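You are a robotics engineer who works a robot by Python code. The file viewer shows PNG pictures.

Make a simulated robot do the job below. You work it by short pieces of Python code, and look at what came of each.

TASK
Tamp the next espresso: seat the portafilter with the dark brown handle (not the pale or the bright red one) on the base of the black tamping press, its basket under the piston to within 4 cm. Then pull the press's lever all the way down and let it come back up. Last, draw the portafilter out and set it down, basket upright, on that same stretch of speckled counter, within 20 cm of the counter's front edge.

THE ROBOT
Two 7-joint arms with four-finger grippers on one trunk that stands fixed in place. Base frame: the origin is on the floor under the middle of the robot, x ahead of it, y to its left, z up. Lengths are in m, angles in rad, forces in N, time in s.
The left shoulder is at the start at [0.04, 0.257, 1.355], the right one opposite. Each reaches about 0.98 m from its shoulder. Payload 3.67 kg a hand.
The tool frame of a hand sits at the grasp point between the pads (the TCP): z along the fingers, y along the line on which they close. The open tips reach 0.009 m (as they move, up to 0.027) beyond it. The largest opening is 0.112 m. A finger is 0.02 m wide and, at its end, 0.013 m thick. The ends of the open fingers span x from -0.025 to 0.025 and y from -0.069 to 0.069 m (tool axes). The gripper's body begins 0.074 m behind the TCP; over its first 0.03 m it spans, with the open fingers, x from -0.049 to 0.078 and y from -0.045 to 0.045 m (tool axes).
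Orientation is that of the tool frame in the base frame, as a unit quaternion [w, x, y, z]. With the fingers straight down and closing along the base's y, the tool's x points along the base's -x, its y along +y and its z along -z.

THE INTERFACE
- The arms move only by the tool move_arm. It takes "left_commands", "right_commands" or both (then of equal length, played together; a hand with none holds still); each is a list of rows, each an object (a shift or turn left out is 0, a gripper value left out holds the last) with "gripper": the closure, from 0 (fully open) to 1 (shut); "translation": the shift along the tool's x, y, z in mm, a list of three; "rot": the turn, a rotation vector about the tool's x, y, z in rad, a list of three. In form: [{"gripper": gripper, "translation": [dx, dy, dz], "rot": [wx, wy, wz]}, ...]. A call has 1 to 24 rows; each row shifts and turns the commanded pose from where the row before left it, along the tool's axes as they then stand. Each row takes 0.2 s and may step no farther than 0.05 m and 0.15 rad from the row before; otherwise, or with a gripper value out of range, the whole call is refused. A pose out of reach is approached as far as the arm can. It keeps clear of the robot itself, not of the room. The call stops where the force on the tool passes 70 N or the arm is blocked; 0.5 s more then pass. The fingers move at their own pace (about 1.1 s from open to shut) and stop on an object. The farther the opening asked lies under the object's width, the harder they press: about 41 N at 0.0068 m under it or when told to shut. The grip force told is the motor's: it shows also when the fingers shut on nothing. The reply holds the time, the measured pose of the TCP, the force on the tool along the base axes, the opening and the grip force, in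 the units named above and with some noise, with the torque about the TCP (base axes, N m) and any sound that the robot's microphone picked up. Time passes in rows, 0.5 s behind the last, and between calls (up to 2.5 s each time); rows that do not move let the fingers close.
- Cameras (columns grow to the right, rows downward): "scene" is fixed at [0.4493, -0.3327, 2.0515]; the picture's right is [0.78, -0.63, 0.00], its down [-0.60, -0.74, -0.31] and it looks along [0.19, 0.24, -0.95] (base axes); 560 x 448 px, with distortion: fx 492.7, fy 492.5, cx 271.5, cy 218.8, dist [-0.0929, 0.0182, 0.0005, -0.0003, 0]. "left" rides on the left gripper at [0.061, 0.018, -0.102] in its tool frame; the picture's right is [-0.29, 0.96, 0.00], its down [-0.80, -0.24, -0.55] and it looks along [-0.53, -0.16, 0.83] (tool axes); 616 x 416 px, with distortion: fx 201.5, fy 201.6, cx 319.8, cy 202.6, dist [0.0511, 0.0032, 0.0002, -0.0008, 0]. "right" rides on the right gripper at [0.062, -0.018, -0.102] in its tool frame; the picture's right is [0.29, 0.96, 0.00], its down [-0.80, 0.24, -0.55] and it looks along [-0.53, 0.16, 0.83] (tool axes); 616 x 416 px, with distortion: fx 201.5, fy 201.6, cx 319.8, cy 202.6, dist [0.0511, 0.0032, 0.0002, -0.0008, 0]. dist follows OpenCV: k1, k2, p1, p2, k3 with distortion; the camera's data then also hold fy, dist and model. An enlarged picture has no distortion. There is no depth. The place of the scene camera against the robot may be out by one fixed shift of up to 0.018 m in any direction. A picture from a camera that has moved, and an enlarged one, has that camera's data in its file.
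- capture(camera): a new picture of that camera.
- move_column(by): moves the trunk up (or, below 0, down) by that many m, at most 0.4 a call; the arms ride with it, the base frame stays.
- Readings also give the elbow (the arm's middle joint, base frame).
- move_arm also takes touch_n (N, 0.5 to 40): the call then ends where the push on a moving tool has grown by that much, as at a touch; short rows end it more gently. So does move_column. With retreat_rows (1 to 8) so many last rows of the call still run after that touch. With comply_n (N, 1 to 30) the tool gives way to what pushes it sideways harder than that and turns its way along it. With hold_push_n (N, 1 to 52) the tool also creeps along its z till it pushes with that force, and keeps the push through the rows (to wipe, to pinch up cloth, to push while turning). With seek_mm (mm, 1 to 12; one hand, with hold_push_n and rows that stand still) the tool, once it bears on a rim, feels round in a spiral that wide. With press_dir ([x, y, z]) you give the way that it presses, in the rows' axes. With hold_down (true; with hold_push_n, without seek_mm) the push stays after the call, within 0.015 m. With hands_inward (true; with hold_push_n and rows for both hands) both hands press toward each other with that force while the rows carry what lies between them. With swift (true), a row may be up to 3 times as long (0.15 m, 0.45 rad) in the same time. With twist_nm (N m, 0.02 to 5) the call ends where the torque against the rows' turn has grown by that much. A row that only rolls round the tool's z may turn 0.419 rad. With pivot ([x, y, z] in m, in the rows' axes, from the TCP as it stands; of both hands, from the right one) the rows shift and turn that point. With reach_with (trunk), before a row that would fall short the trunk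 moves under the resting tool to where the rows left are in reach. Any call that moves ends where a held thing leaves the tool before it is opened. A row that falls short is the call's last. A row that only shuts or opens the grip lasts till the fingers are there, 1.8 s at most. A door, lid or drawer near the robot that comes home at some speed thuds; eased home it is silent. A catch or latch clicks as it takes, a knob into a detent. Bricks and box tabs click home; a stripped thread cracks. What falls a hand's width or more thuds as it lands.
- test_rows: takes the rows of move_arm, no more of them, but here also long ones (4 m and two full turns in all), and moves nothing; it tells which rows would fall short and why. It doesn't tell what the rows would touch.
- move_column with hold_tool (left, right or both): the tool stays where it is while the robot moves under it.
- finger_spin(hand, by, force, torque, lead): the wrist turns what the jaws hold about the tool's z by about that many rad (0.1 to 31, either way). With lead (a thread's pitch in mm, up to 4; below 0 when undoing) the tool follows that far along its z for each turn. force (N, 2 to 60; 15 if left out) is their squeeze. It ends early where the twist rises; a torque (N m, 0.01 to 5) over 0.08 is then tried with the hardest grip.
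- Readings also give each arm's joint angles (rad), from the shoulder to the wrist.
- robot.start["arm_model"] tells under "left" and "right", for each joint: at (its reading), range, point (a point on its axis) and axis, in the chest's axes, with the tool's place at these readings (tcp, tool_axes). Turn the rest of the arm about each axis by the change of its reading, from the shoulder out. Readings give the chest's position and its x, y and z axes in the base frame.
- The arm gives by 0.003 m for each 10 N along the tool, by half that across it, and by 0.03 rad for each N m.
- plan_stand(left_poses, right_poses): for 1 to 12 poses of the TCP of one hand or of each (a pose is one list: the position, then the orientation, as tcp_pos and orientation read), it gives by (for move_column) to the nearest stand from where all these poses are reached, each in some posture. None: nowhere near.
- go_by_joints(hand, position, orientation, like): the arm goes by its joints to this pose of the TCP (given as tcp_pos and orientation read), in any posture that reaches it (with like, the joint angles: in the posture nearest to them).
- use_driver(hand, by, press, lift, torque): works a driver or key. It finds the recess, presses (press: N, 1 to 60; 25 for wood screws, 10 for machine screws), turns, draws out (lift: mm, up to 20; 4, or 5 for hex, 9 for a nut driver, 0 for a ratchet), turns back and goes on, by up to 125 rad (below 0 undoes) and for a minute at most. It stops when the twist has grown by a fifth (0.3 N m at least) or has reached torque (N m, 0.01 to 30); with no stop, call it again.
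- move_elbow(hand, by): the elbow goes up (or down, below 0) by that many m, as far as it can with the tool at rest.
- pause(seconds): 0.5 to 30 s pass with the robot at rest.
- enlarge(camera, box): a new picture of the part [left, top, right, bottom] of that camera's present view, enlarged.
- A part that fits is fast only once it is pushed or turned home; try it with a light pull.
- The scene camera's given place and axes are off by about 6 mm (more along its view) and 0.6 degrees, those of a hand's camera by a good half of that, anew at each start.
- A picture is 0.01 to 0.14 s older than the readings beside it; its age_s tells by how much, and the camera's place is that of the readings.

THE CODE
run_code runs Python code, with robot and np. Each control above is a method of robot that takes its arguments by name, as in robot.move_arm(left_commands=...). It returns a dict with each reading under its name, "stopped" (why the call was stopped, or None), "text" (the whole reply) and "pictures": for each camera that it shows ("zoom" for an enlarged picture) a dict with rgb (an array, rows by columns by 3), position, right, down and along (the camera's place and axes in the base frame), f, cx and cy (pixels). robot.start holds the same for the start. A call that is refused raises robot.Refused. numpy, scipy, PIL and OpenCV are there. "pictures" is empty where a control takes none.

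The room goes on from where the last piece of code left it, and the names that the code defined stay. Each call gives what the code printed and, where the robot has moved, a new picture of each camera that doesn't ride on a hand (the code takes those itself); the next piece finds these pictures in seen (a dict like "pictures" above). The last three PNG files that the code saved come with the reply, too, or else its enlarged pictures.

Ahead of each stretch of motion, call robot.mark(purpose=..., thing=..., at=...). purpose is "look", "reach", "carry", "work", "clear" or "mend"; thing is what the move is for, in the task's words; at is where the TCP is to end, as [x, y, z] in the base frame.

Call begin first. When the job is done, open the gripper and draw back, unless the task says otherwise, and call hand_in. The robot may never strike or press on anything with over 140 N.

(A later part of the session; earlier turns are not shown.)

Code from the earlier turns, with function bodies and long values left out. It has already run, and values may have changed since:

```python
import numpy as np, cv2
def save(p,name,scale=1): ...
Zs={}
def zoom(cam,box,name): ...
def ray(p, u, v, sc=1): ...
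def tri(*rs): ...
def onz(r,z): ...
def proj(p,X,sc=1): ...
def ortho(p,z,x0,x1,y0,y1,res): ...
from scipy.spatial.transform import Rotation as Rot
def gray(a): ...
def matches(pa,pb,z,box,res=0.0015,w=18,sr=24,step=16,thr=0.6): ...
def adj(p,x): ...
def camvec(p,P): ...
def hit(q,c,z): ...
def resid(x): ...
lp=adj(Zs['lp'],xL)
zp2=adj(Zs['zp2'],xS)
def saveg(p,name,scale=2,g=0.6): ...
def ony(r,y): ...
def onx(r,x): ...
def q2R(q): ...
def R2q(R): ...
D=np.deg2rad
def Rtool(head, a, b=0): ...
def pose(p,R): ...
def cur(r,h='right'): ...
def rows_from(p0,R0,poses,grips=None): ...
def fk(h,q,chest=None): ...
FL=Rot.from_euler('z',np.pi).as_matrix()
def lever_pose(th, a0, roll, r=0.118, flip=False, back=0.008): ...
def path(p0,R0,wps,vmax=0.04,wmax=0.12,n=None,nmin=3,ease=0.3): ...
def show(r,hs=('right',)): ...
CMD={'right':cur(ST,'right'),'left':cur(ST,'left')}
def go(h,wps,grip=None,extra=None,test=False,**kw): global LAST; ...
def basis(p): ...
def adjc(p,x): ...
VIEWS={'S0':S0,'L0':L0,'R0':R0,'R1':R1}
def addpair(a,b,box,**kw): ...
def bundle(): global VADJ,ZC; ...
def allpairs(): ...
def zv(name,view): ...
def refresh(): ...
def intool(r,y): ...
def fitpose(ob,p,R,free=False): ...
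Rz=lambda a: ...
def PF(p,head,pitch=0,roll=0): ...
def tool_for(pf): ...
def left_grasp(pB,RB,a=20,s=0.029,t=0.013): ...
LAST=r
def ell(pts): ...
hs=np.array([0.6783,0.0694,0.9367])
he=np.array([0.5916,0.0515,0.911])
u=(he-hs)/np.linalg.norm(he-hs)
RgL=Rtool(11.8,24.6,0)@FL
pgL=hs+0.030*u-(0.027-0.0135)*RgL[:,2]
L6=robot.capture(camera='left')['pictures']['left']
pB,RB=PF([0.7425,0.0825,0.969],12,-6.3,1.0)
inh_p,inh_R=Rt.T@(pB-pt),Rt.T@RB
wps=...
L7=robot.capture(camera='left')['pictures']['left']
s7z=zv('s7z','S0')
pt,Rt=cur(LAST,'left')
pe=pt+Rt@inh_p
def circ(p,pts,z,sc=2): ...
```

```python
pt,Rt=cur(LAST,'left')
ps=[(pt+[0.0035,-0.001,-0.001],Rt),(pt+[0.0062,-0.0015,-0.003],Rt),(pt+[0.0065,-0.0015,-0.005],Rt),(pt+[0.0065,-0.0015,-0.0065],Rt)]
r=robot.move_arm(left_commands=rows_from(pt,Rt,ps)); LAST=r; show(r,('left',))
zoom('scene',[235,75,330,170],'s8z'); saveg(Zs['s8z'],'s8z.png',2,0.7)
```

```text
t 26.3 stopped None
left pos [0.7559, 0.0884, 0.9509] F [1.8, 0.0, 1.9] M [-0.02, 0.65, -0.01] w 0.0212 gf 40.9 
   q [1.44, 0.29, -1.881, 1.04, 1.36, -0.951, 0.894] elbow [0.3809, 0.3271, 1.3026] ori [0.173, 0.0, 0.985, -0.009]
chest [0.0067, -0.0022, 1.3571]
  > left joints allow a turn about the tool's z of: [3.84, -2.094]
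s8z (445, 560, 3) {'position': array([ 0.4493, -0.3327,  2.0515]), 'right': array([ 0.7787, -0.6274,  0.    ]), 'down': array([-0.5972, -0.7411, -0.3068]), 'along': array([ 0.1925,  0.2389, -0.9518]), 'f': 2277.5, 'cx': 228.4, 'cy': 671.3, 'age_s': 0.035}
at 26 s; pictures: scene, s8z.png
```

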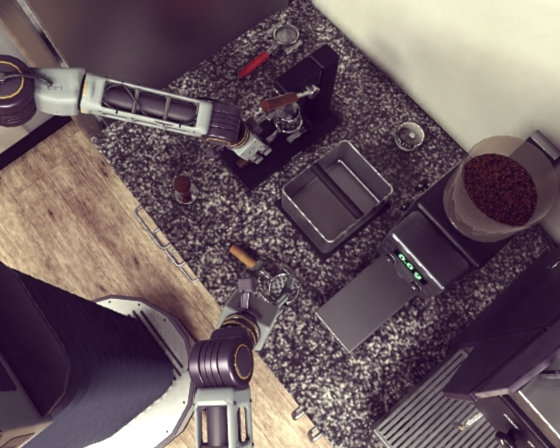

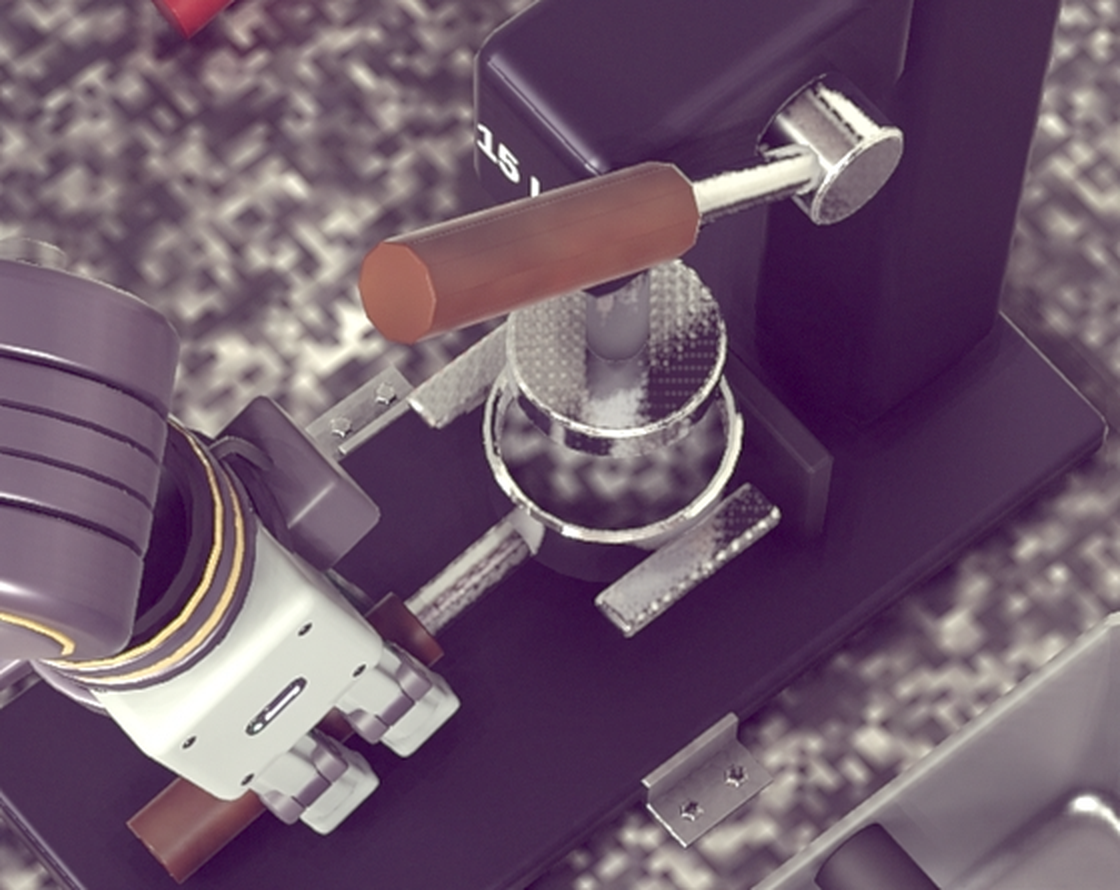

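```python
LE=np.array([0.7612,0.0495,1.1998]);LS=np.array([0.8426,0.0505,1.1495]);ul=(LE-LS);ul[1]=0;ul/=np.linalg.norm(ul)
o,d=ray(zp2,757,378,2)
k=np.linalg.solve(np.array([[d[0],-ul[0]],[d[2],-ul[2]]]),(LE-o)[[0,2]]); print('hub face',o+k[0]*d,'r',k[1], 'elev',np.degrees(np.arcsin(ul[2])))
print('hub by y',ony(ray(zp2,728,348,2),0.05))
pt,Rt=cur(LAST,'left')
Rlev=Rtool(0,15,0)@FL
ps=[(pt+[0,0,0.0015],Rt)]*2
w=[(pt-0.05*Rt[:,2],Rt),(np.array([0.695,0.065,1.09]),Rtool(0,18,0)@FL),(np.array([0.705,0.05,1.195]),Rlev)]
pp=path(ps[-1][0],Rt,w,vmax=0.04)
rows=rows_from(pt,Rt,[(pt,Rt)],[0.5])+rows_from(pt,Rt,pp)
print(robot.test_rows(left_commands=rows)['text'],len(rows))
robot.mark(purpose='reach',thing="the press's lever",at=[0.785,0.05,1.19])
r=robot.move_arm(left_commands=rows); LAST=r; show(r,('left',))
L9=robot.capture(camera='left')['pictures']['left']; saveg(L9,'l9.png',2,0.7)
zoom('scene',[235,75,330,170],'s9z'); saveg(Zs['s9z'],'s9z.png',2,0.7)
zoom('left',[260,140,400,295],'l9z'); saveg(Zs['l9z'],'l9z.png',2,0.7)
```

```text
hub face [0.8901 0.0415 1.1201] r -0.15157756049477153 elev 31.713416547546917
hub by y [0.8899 0.05   1.1207]
every row is in reach 10
t 30.1 stopped None
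left pos [0.7037, 0.0489, 1.1911] F [-0.4, -0.8, 0.0] M [0.04, -0.04, 0.02] w 0.0554 gf 0.1 
   q [1.766, 0.363, -1.73, 1.309, 1.548, -1.377, 0.955] elbow [0.3744, 0.3505, 1.4168] ori [0.133, 0.0, 0.991, 0.003]
chest [0.0066, -0.0028, 1.3555]
  > left joints allow a turn about the tool's z of: [3.84, -1.92]
s9z (445, 560, 3) {'position': array([ 0.4493, -0.3327,  2.0515]), 'right': array([ 0.7787, -0.6274,  0.    ]), 'down': array([-0.5972, -0.7411, -0.3068]), 'along': array([ 0.1925,  0.2389, -0.9518]), 'f': 2277.5, 'cx': 228.4, 'cy': 671.3, 'age_s': 0.035}
l9z (417, 616, 3) {'position': array([0.6187, 0.0698, 1.2761]), 'right': array([0.2781, 0.9571, 0.0811]), 'down': array([ 0.624 , -0.2442,  0.7423]), 'along': array([ 0.7303, -0.1559, -0.6651]), 'f': 547.0, 'cx': 280.6, 'cy': 169.1, 'age_s': 0.032}
at 30 s; pictures: scene, l9.png, s9z.png, l9z.png
```

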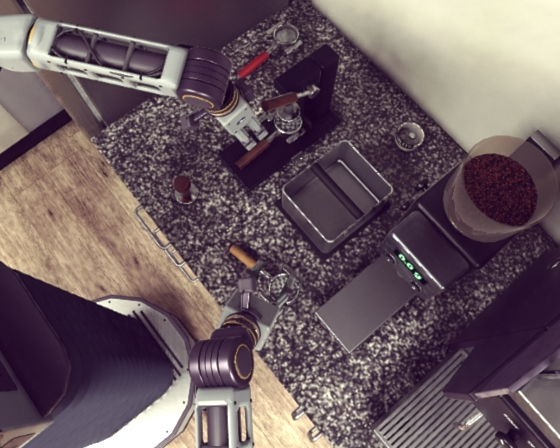

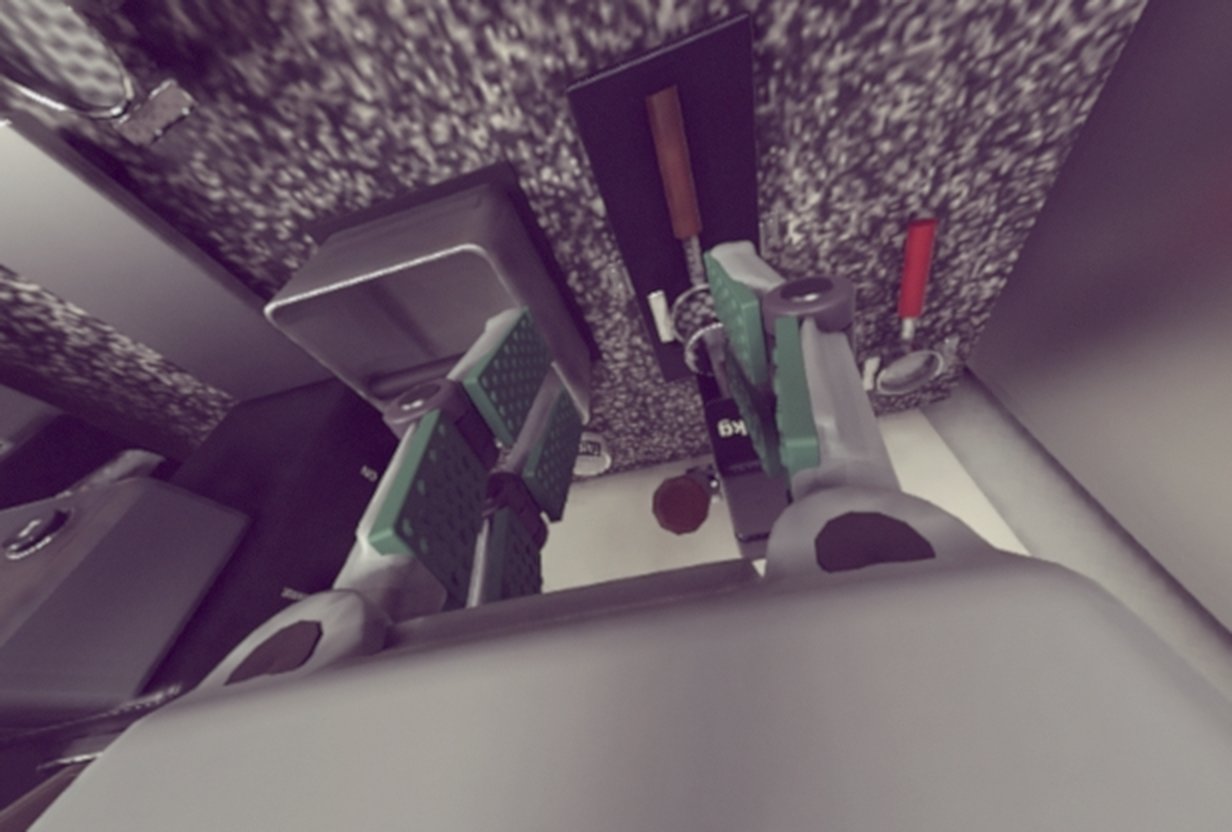

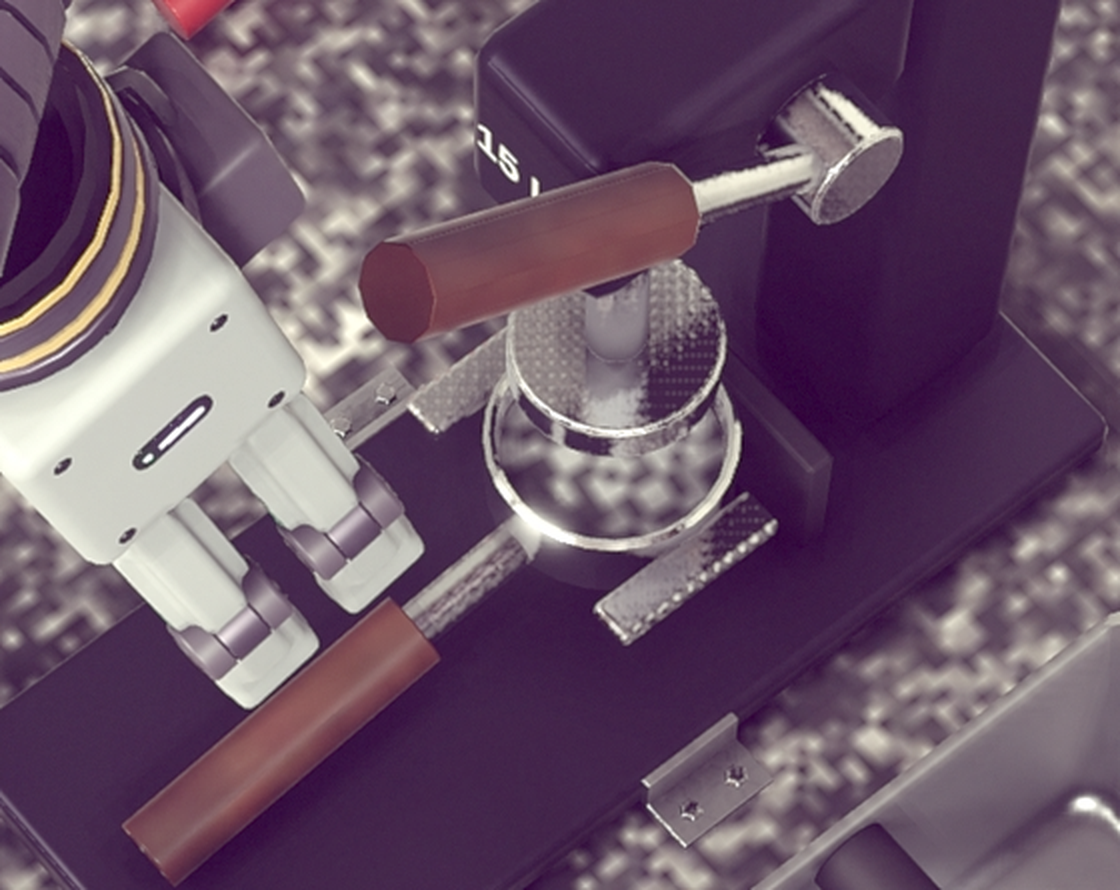

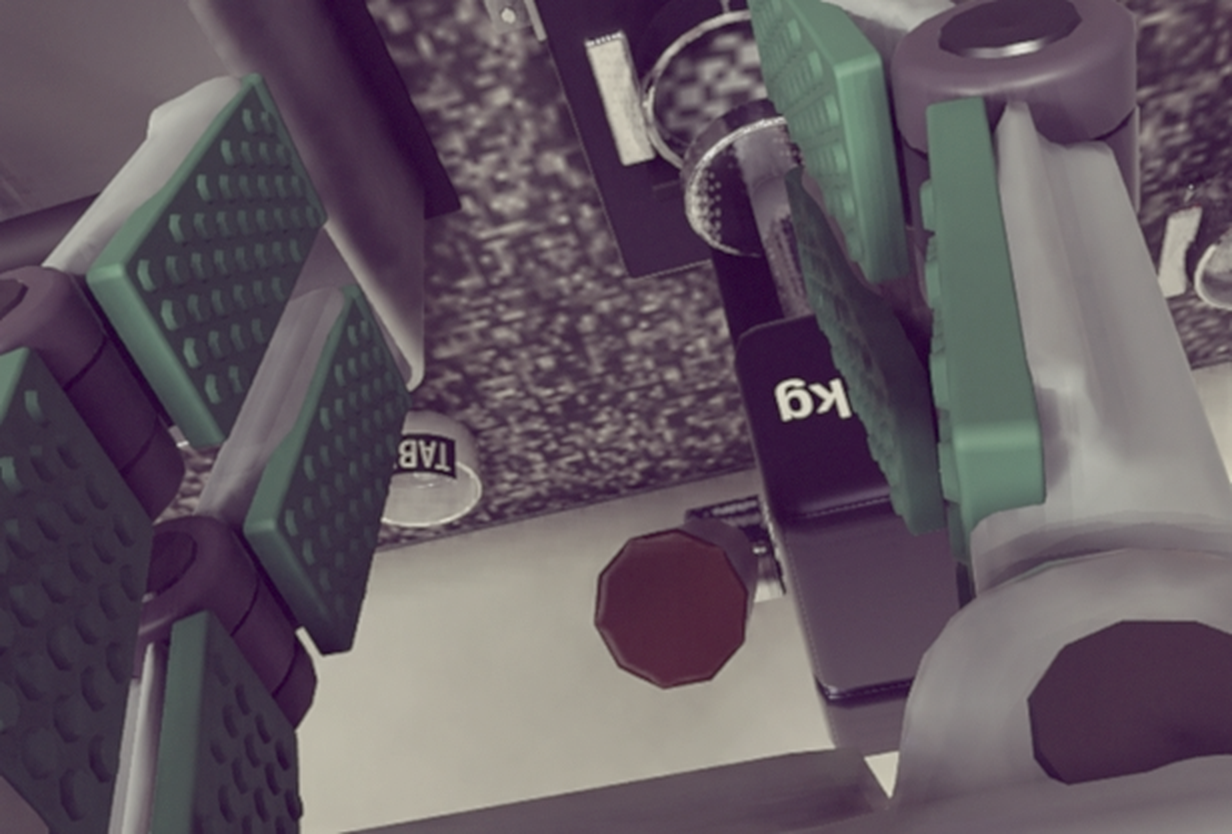

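```python
VIEWS['L9']=L9
for a in ('S0','L0'): addpair(a,'L9',(0.5,1.1,-0.3,0.42),thr=0.55,step=8)
bundle();refresh()
s9z=zv('s9z','S0');l9z=zv('l9z','L9')
print('lever end',tri(ray(zp2,213,514,2),ray(l9z,671,609,2)),tri(ray(zp2,213,514,2),ray(l9z,671,609,2),ray(lp,456,669,2)))
print('lever start',tri(ray(zp2,545,410,2),ray(l9z,706,566,2)))
print('hub face',tri(ray(zp2,757,378,2),ray(l9z,693,555,2)))
print('lug RB',tri(ray(s9z,623,639,2),ray(l9z,586,44,2)),'RF',tri(ray(s9z,776,524,2),ray(l9z,622,165,2)))
for z in (0.967,0.969):
    print('rim',z,circ(s9z,[(482,435),(495,385),(492,483),(530,529),(608,553),(682,535),(727,490),(741,440)],z),circ(l9z,[(748,12),(700,22),(660,55),(641,100),(650,140),(678,168)],z))
print('piston',circ(s9z,[(506,345),(520,392),(560,427),(615,439),(675,423),(715,385),(727,335),(712,290),(682,260)],1.0165),circ(l9z,[(782,117),(740,127),(703,155),(685,197),(695,230),(725,252),(752,258)],1.0165))
```

```text
S0 L9 725 663 [0.0008 0.0027 0.    ] [0.0009 0.0007 0.    ]
L0 L9 738 629 [0.0007 0.0027 0.    ] [0.0008 0.0006 0.    ]
{'S': array([ 0.0199,  0.0079,  0.0036, -0.0061, -0.0069,  0.0107]), 'L': array([ 0.0009,  0.0003,  0.0035, -0.0001,  0.0012, -0.0028]), 'R': array([ 0.001 , -0.    , -0.002 ,  0.0064,  0.0051,  0.0033])} ZC 0.900724764203029 +- 0.0009664478889713884 medres 0.03773931278122207 cost 234.28960110188603
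[[ 0.      0.     -0.     -0.     -0.     -0.    ]
 [ 0.0005  0.0012 -0.0004  0.0018  0.0008  0.0007]
 [-0.0003  0.0001 -0.0006 -0.0009  0.004  -0.0007]
 [ 0.0003 -0.001   0.0004  0.0034 -0.0024  0.0016]
 [-0.0003  0.0012 -0.0001 -0.0014 -0.0006 -0.0003]
 [ 0.0009 -0.0009 -0.0001 -0.0016 -0.0012  0.001 ]
 [ 0.0003 -0.0002  0.0001 -0.0001 -0.0002 -0.0001]
 [-0.0014 -0.0003  0.0009 -0.0001  0.0007 -0.0021]]
lever end (array([0.7609, 0.0498, 1.2002]), [0.0012, 0.0012]) (array([0.7612, 0.0499, 1.2002]), [0.0014, 0.001, 0.0005])
lever start (array([0.8406, 0.0494, 1.1509]), [0.0005, 0.0005])
hub face (array([0.8908, 0.0423, 1.1189]), [0.0002, 0.0002])
lug RB (array([0.8261, 0.0437, 0.9621]), [0.0007, 0.0007]) RF (array([0.878 , 0.0431, 0.9639]), [0.0008, 0.0008])
rim 0.967 (array([0.8593, 0.0887]), np.float64(0.03432939073093963)) (array([0.8616, 0.0887]), np.float64(0.03410805001075092))
rim 0.969 (array([0.8586, 0.088 ]), np.float64(0.03431039133336895)) (array([0.86  , 0.0886]), np.float64(0.033946265637028634))
piston (array([0.8597, 0.0892]), np.float64(0.028403627774048805)) (array([0.8614, 0.0913]), np.float64(0.028826551313738305))
at 30 s; pictures: none, as the robot has not moved
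```

```python
HUB=np.array([0.8905,0.0497,1.120]);ul=np.array([-np.cos(D(31.7)),0,np.sin(D(31.7))])
pL=HUB+0.124*ul-0.003*Rlev[:,2]; print(pL)
CMD['left']=cur(LAST,'left')
robot.mark(purpose='reach',thing="the press's lever",at=[float(v) for v in pL])
r=go('left',[(pL,Rlev)],vmax=0.025,extra=[{'gripper':1.0}])
L10=robot.capture(camera='left')['pictures']['left']; saveg(L10,'l10.png',2,0.7)
zoom('scene',[225,50,340,165],'s10z'); saveg(Zs['s10z'],'s10z.png',2,0.7)
```

```text
[0.7842 0.0497 1.1881]
t 32.4 stopped None
left pos [0.7853, 0.0499, 1.1872] F [0.7, -1.7, 0.2] M [0.1, -0.04, -0.04] w 0.0221 gf 40.9 
   q [1.693, 0.152, -1.688, 0.834, 1.564, -1.37, 0.693] elbow [0.3902, 0.2773, 1.3981] ori [0.128, -0.001, 0.992, -0.003]
chest [0.0065, -0.0024, 1.3581]
  > left joints allow a turn about the tool's z of: [3.665, -2.269]
   err [ 0.0011  0.0002 -0.0009] [-0.0062  0.0052  0.0012]
s10z (445, 560, 3) {'position': array([ 0.4493, -0.3327,  2.0515]), 'right': array([ 0.7787, -0.6274,  0.    ]), 'down': array([-0.5972, -0.7411, -0.3068]), 'along': array([ 0.1925,  0.2389, -0.9518]), 'f': 1872.9, 'cx': 237.3, 'cy': 650.3, 'age_s': 0.085}
at 32 s; pictures: scene, l10.png, s10z.png
```

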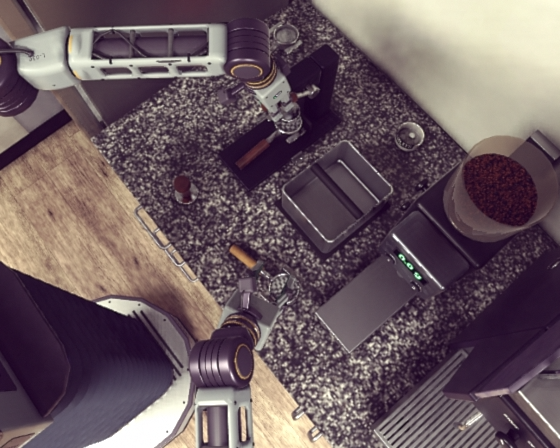

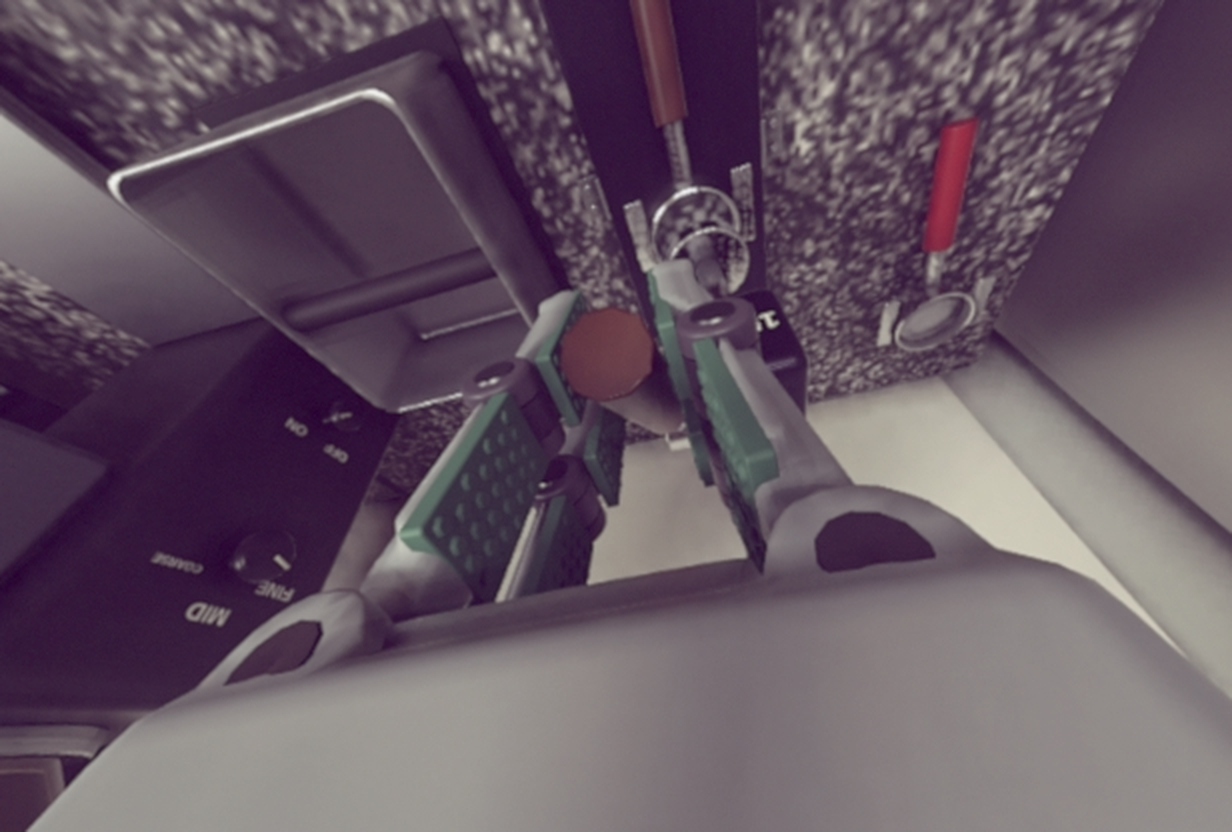

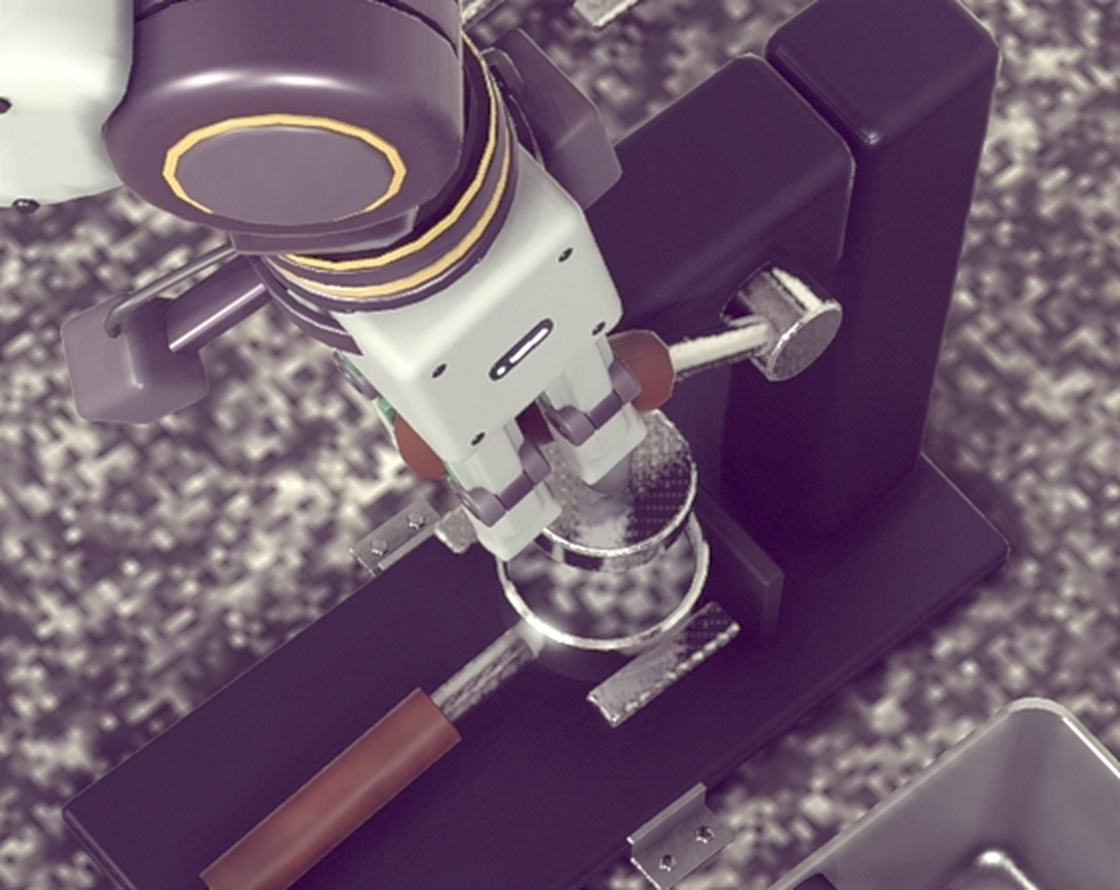

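```python
pL0,RL0=cur(LAST,'left')
def arc(phi):
    Q=Rot.from_euler('y',-D(phi)).as_matrix(); return HUB+Q@(pL0-HUB),Q@RL0
def lever_state(r):
    p,R=cur(r,'left'); v=p-HUB; v0=pL0-HUB
    ang=np.degrees(np.arctan2(v0[2],-v0[0])-np.arctan2(v[2],-v[0])); rad=np.hypot(v[0],v[2])
    er=np.array([v[0],0,v[2]])/rad; F=np.array(r['left_force']); M=np.array(r['left_moment'])
    tau=(np.cross(v,F)+M)[1]
    print('angle %.1f  tool turn %.1f  r %.4f (r0 %.4f) Fr %.1f Ft %.1f torque %.2f'%(ang,-np.degrees(Rot.from_matrix(R@RL0.T).as_rotvec()[1]),rad,np.hypot(v0[0],v0[2]),F@er,np.cross(er,F)[1],tau))
    return ang
def pull(a,b,n,**kw):
    global LAST
    ps=[arc(x) for x in np.linspace(a,b,n+1)]
    rows=rows_from(*ps[0],ps[1:])
    t=robot.test_rows(left_commands=rows)['text']
    if 'every row' not in t: print(t); return
    r=robot.move_arm(left_commands=rows,**kw); LAST=r; show(r,('left',)); return lever_state(r)
robot.mark(purpose='work',thing="the press's lever, all the way down",at=[float(v) for v in arc(63)[0]])
pull(0,35,8,touch_n=28)
L11=robot.capture(camera='left')['pictures']['left']; saveg(L11,'l11.png',2,0.7)
zoom('scene',[225,50,340,165],'s11z'); saveg(Zs['s11z'],'s11z.png',2,0.7)
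```

```text
t 35.9 stopped None
left pos [0.7657, 0.0505, 1.1205] F [-2.1, -3.2, 6.4] M [0.1, -0.27, 0.12] w 0.0221 gf 40.6 
   q [1.693, 0.401, -1.963, 1.501, 0.756, -0.96, 1.525] elbow [0.3729, 0.3665, 1.391] ori [0.428, -0.002, 0.904, -0.003]
chest [0.005, -0.0027, 1.3605]
  > left joints allow a turn about the tool's z of: [4.887, -2.618]
angle 32.3  tool turn 36.0  r 0.1248 (r0 0.1248) Fr 2.1 Ft 6.4 torque 0.53
s11z (445, 560, 3) {'position': array([ 0.4493, -0.3327,  2.0515]), 'right': array([ 0.7787, -0.6274,  0.    ]), 'down': array([-0.5972, -0.7411, -0.3068]), 'along': array([ 0.1925,  0.2389, -0.9518]), 'f': 1872.9, 'cx': 237.3, 'cy': 650.3, 'age_s': 0.058}
at 36 s; pictures: scene, l11.png, s11z.png
```

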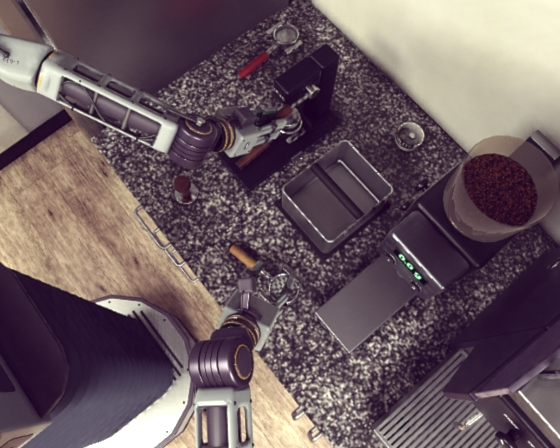

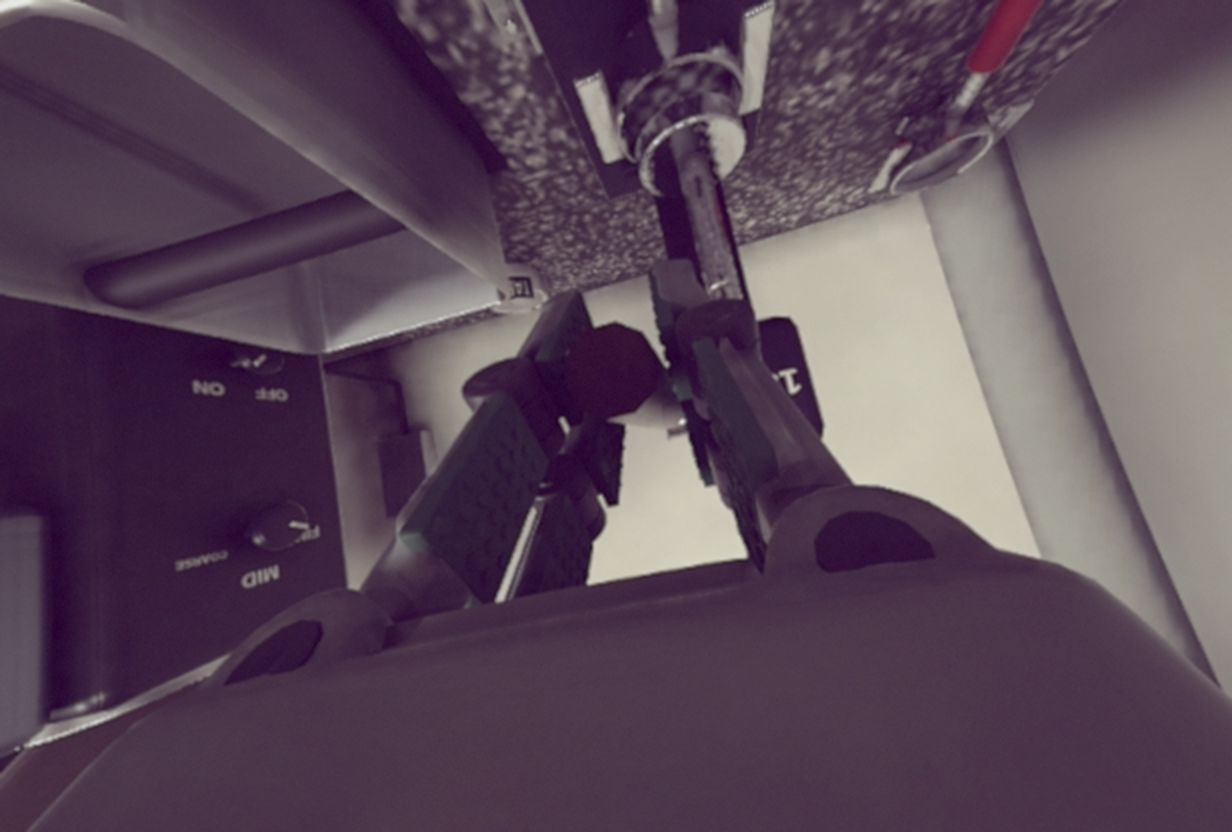

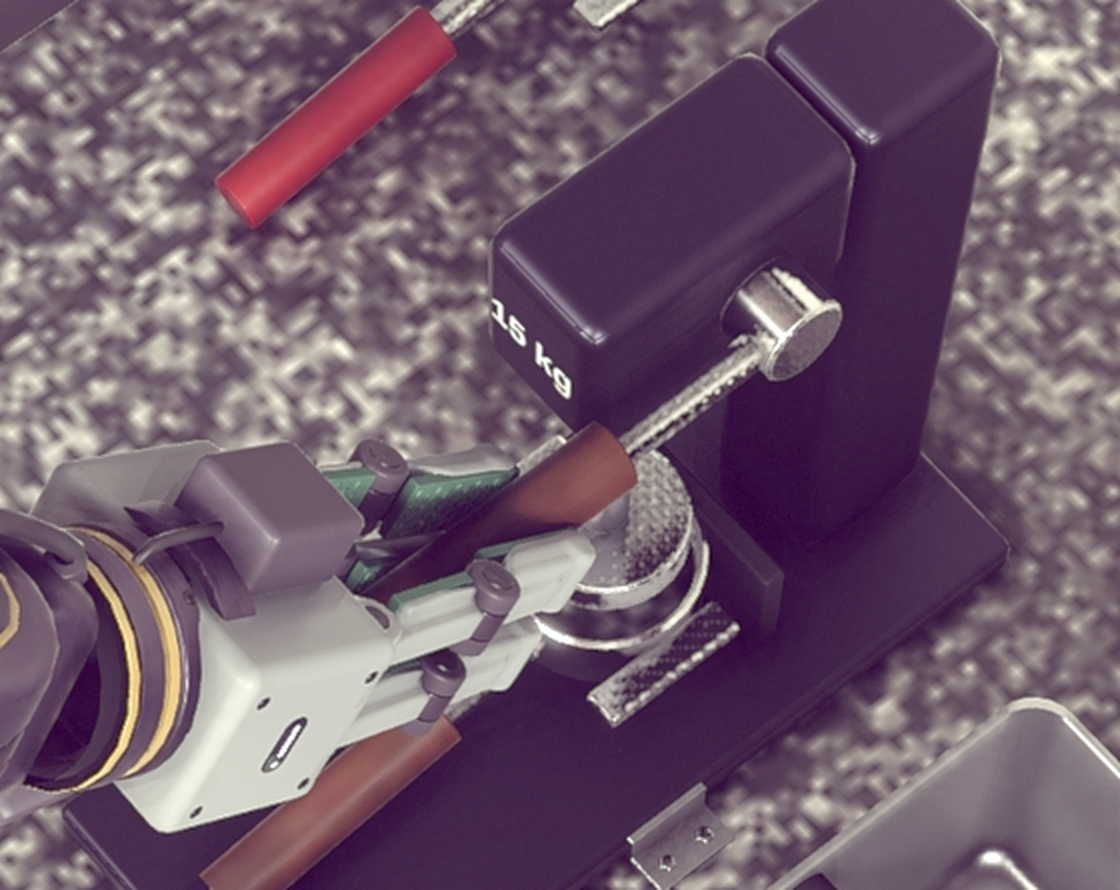

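```python
ang=pull(35,75,12,touch_n=14)
L12=robot.capture(camera='left')['pictures']['left']; saveg(L12,'l12.png',2,0.6)
zoom('scene',[245,70,340,165],'s12z'); saveg(Zs['s12z'],'s12z.png',2,0.7)
```

```text
t 39.7 stopped stopped in row 11 (left hand): the force on the tool changed by as much as was asked; the commanded pose now lies on the row's line, as far along as the tool got
left pos [0.7826, 0.0497, 1.0573] F [-5.9, 0.3, 6.4] M [0.0, -0.14, 0.05] w 0.0221 gf 41.1 
   q [1.443, 0.318, -2.082, 1.382, -0.197, -1.114, 2.155] elbow [0.3796, 0.3388, 1.2977] ori [0.667, 0.001, 0.745, -0.005]
chest [0.0049, -0.0013, 1.3567]
  > left joints allow a turn about the tool's z of: [5.411, -2.094]
  > stopped in row 11 (left hand): the force on the tool changed by as much as was asked; the commanded pose now lies on the row's line, as far along as the tool got
angle 62.7  tool turn 69.0  r 0.1248 (r0 0.1248) Fr 1.9 Ft 8.5 torque 0.92
s12z (445, 560, 3) {'position': array([ 0.4493, -0.3327,  2.0515]), 'right': array([ 0.7787, -0.6274,  0.    ]), 'down': array([-0.5972, -0.7411, -0.3068]), 'along': array([ 0.1925,  0.2389, -0.9518]), 'f': 2273.5, 'cx': 181.8, 'cy': 694.2, 'age_s': 0.048}
at 40 s; pictures: scene, l12.png, s12z.png
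```

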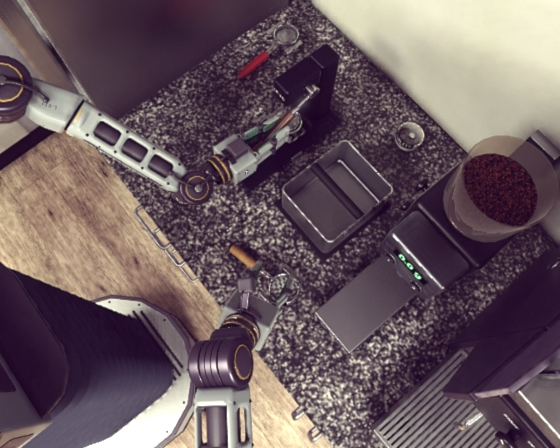

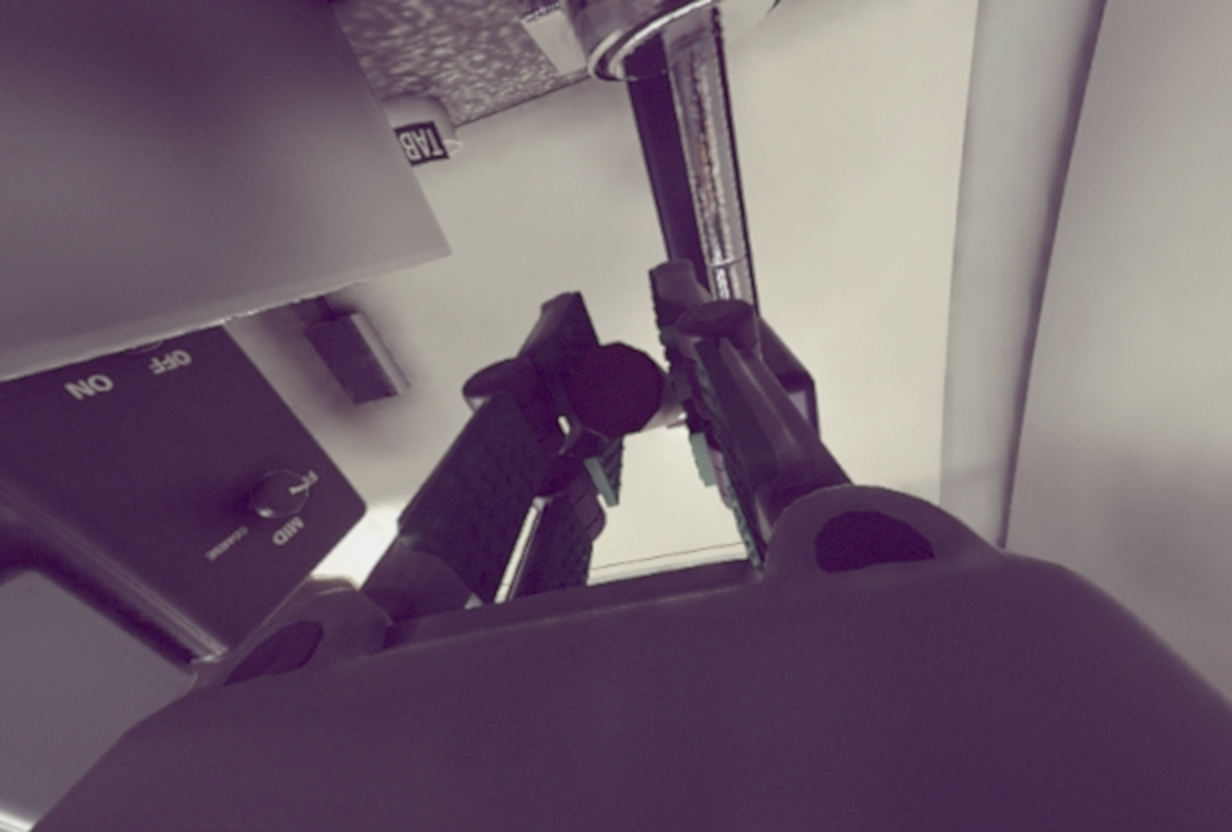

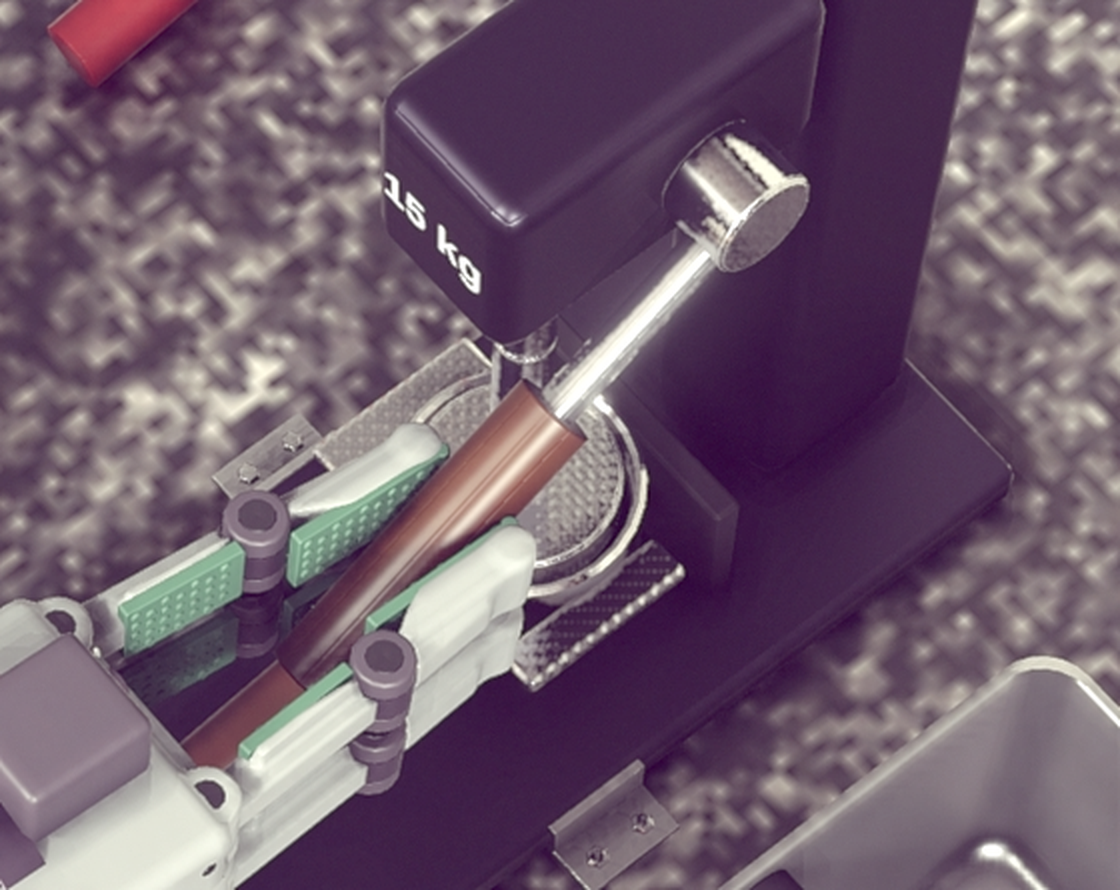

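```python
def lang(p,uv):
    X=ony(ray(p,*uv,2),0.0497)-HUB; return round(np.degrees(np.arctan2(X[2],-X[0])),1),round(np.hypot(X[0],X[2]),4)
s12z=zv('s12z','S0');s11z=zv('s11z','S0')
print(lang(zp2,(545,410)),lang(zp2,(213,514)),lang(s11z,(612,455)),lang(s12z,(554,412)),lang(s12z,(306,672)))
pt,Rt=cur(LAST,'left')
v=pt-HUB
ps=[(HUB+Rot.from_euler('y',-D(x)).apply(v),Rt) for x in np.linspace(0,7,8)]
r=robot.move_arm(left_commands=rows_from(*ps[0],ps[1:]),touch_n=28); LAST=r; show(r,('left',)); lever_state(r)
L13=robot.capture(camera='left')['pictures']['left']; saveg(L13,'l13.png',2,0.6)
zoom('scene',[245,70,340,165],'s13z'); saveg(Zs['s13z'],'s13z.png',2,0.7)
```

```text
(np.float64(30.5), np.float64(0.0573)) (np.float64(31.0), np.float64(0.151)) (np.float64(-2.0), np.float64(0.0644)) (np.float64(-31.6), np.float64(0.0658)) (np.float64(-28.7), np.float64(0.1516))
t 41.4 stopped None
left pos [0.7842, 0.05, 1.0547] F [-22.1, 3.5, 22.1] M [-0.06, -0.97, 0.07] w 0.0221 gf 41.1 
   q [1.415, 0.297, -2.08, 1.33, -0.243, -1.11, 2.182] elbow [0.3808, 0.3356, 1.2899] ori [0.68, 0.001, 0.733, -0.004]
chest [-0.0021, -0.0011, 1.3574]
  > left joints allow a turn about the tool's z of: [5.411, -1.92]
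angle 64.1  tool turn 71.0  r 0.1248 (r0 0.1248) Fr 7.3 Ft 30.4 torque 2.82
s13z (445, 560, 3) {'position': array([ 0.4493, -0.3327,  2.0515]), 'right': array([ 0.7787, -0.6274,  0.    ]), 'down': array([-0.5972, -0.7411, -0.3068]), 'along': array([ 0.1925,  0.2389, -0.9518]), 'f': 2273.5, 'cx': 181.8, 'cy': 694.2, 'age_s': 0.097}
at 41 s; pictures: scene, l13.png, s13z.png
```

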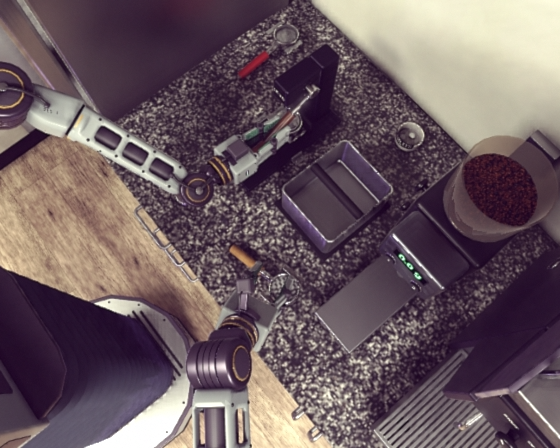

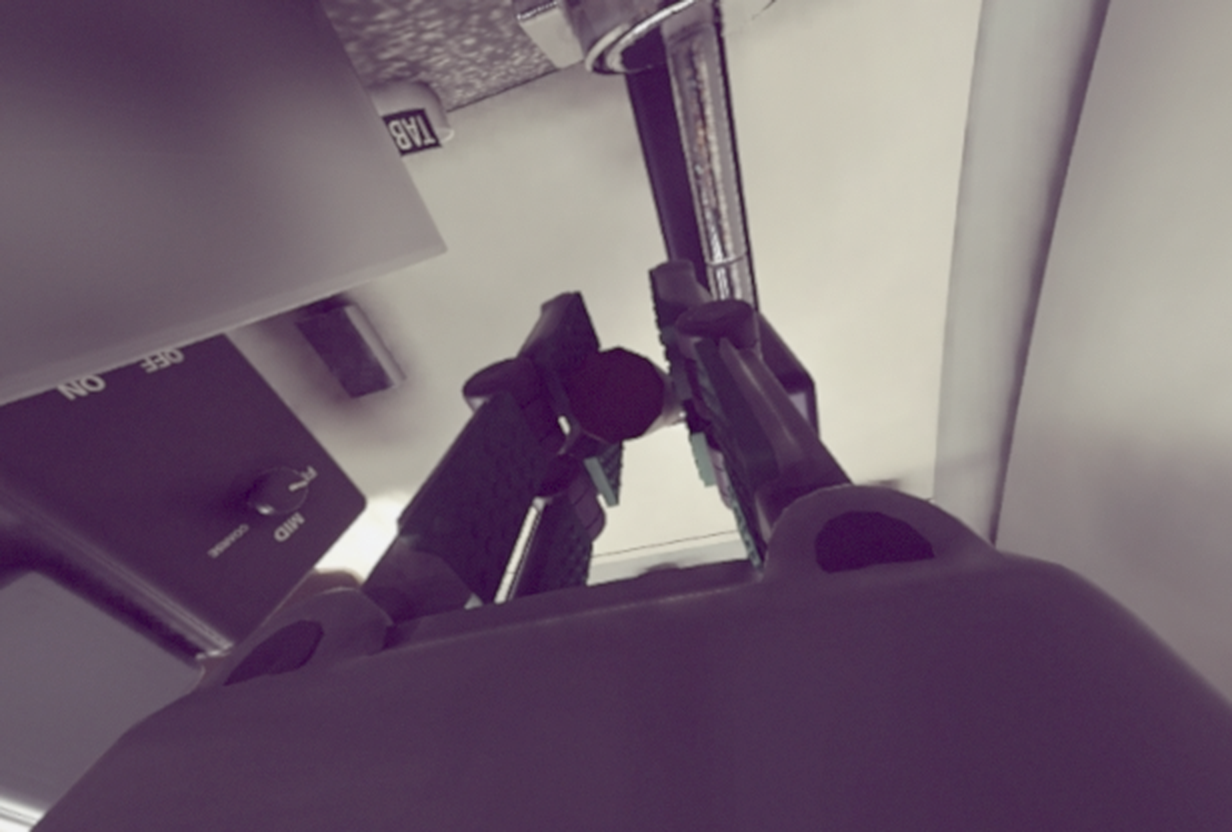

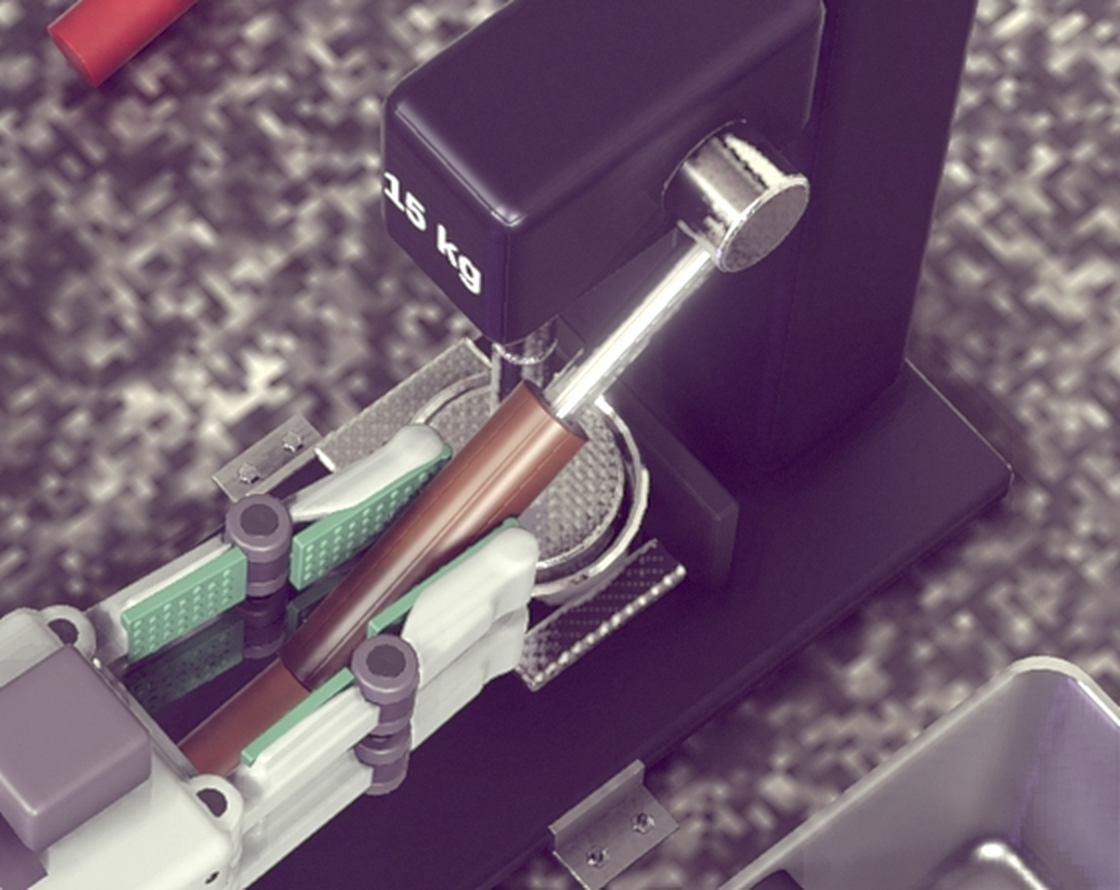

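```python
def arc2(phi,turn): return arc(phi)[0],arc(turn)[1]
start=arc2(71.8,68.8)
u=np.linspace(0,1,12)[1:]; e=0.5-0.5*np.cos(np.pi*u); e=0.5*e+0.5*u
ps=[arc2(68.5,68.8),arc2(65.5,68.8)]+[arc2(65.5-58.5*k,68.8-58.5*k) for k in e]
rows=rows_from(*start,ps)
print(robot.test_rows(left_commands=rows)['text'])
robot.mark(purpose='work',thing="the press's lever, back up",at=[float(v) for v in ps[-1][0]])
r=robot.move_arm(left_commands=rows); LAST=r; show(r,('left',)); lever_state(r)
zoom('scene',[225,50,340,165],'s14z'); saveg(Zs['s14z'],'s14z.png',2,0.7)
```

```text
every row is in reach
t 44.4 stopped None
left pos [0.7769, 0.0495, 1.1759] F [0.8, -2.3, 2.3] M [0.09, -0.1, 0.12] w 0.0221 gf 41.1 
   q [1.721, 0.284, -1.775, 1.133, 1.429, -1.19, 0.901] elbow [0.3826, 0.3239, 1.4057] ori [0.217, 0.001, 0.976, -0.002]
chest [0.007, -0.0023, 1.361]
  > left joints allow a turn about the tool's z of: [3.84, -2.094]
angle 6.4  tool turn 10.4  r 0.1266 (r0 0.1248) Fr 0.3 Ft 2.4 torque 0.21
s14z (445, 560, 3) {'position': array([ 0.4493, -0.3327,  2.0515]), 'right': array([ 0.7787, -0.6274,  0.    ]), 'down': array([-0.5972, -0.7411, -0.3068]), 'along': array([ 0.1925,  0.2389, -0.9518]), 'f': 1872.9, 'cx': 237.3, 'cy': 650.3, 'age_s': 0.084}
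at 44 s; pictures: scene, s14z.png
```

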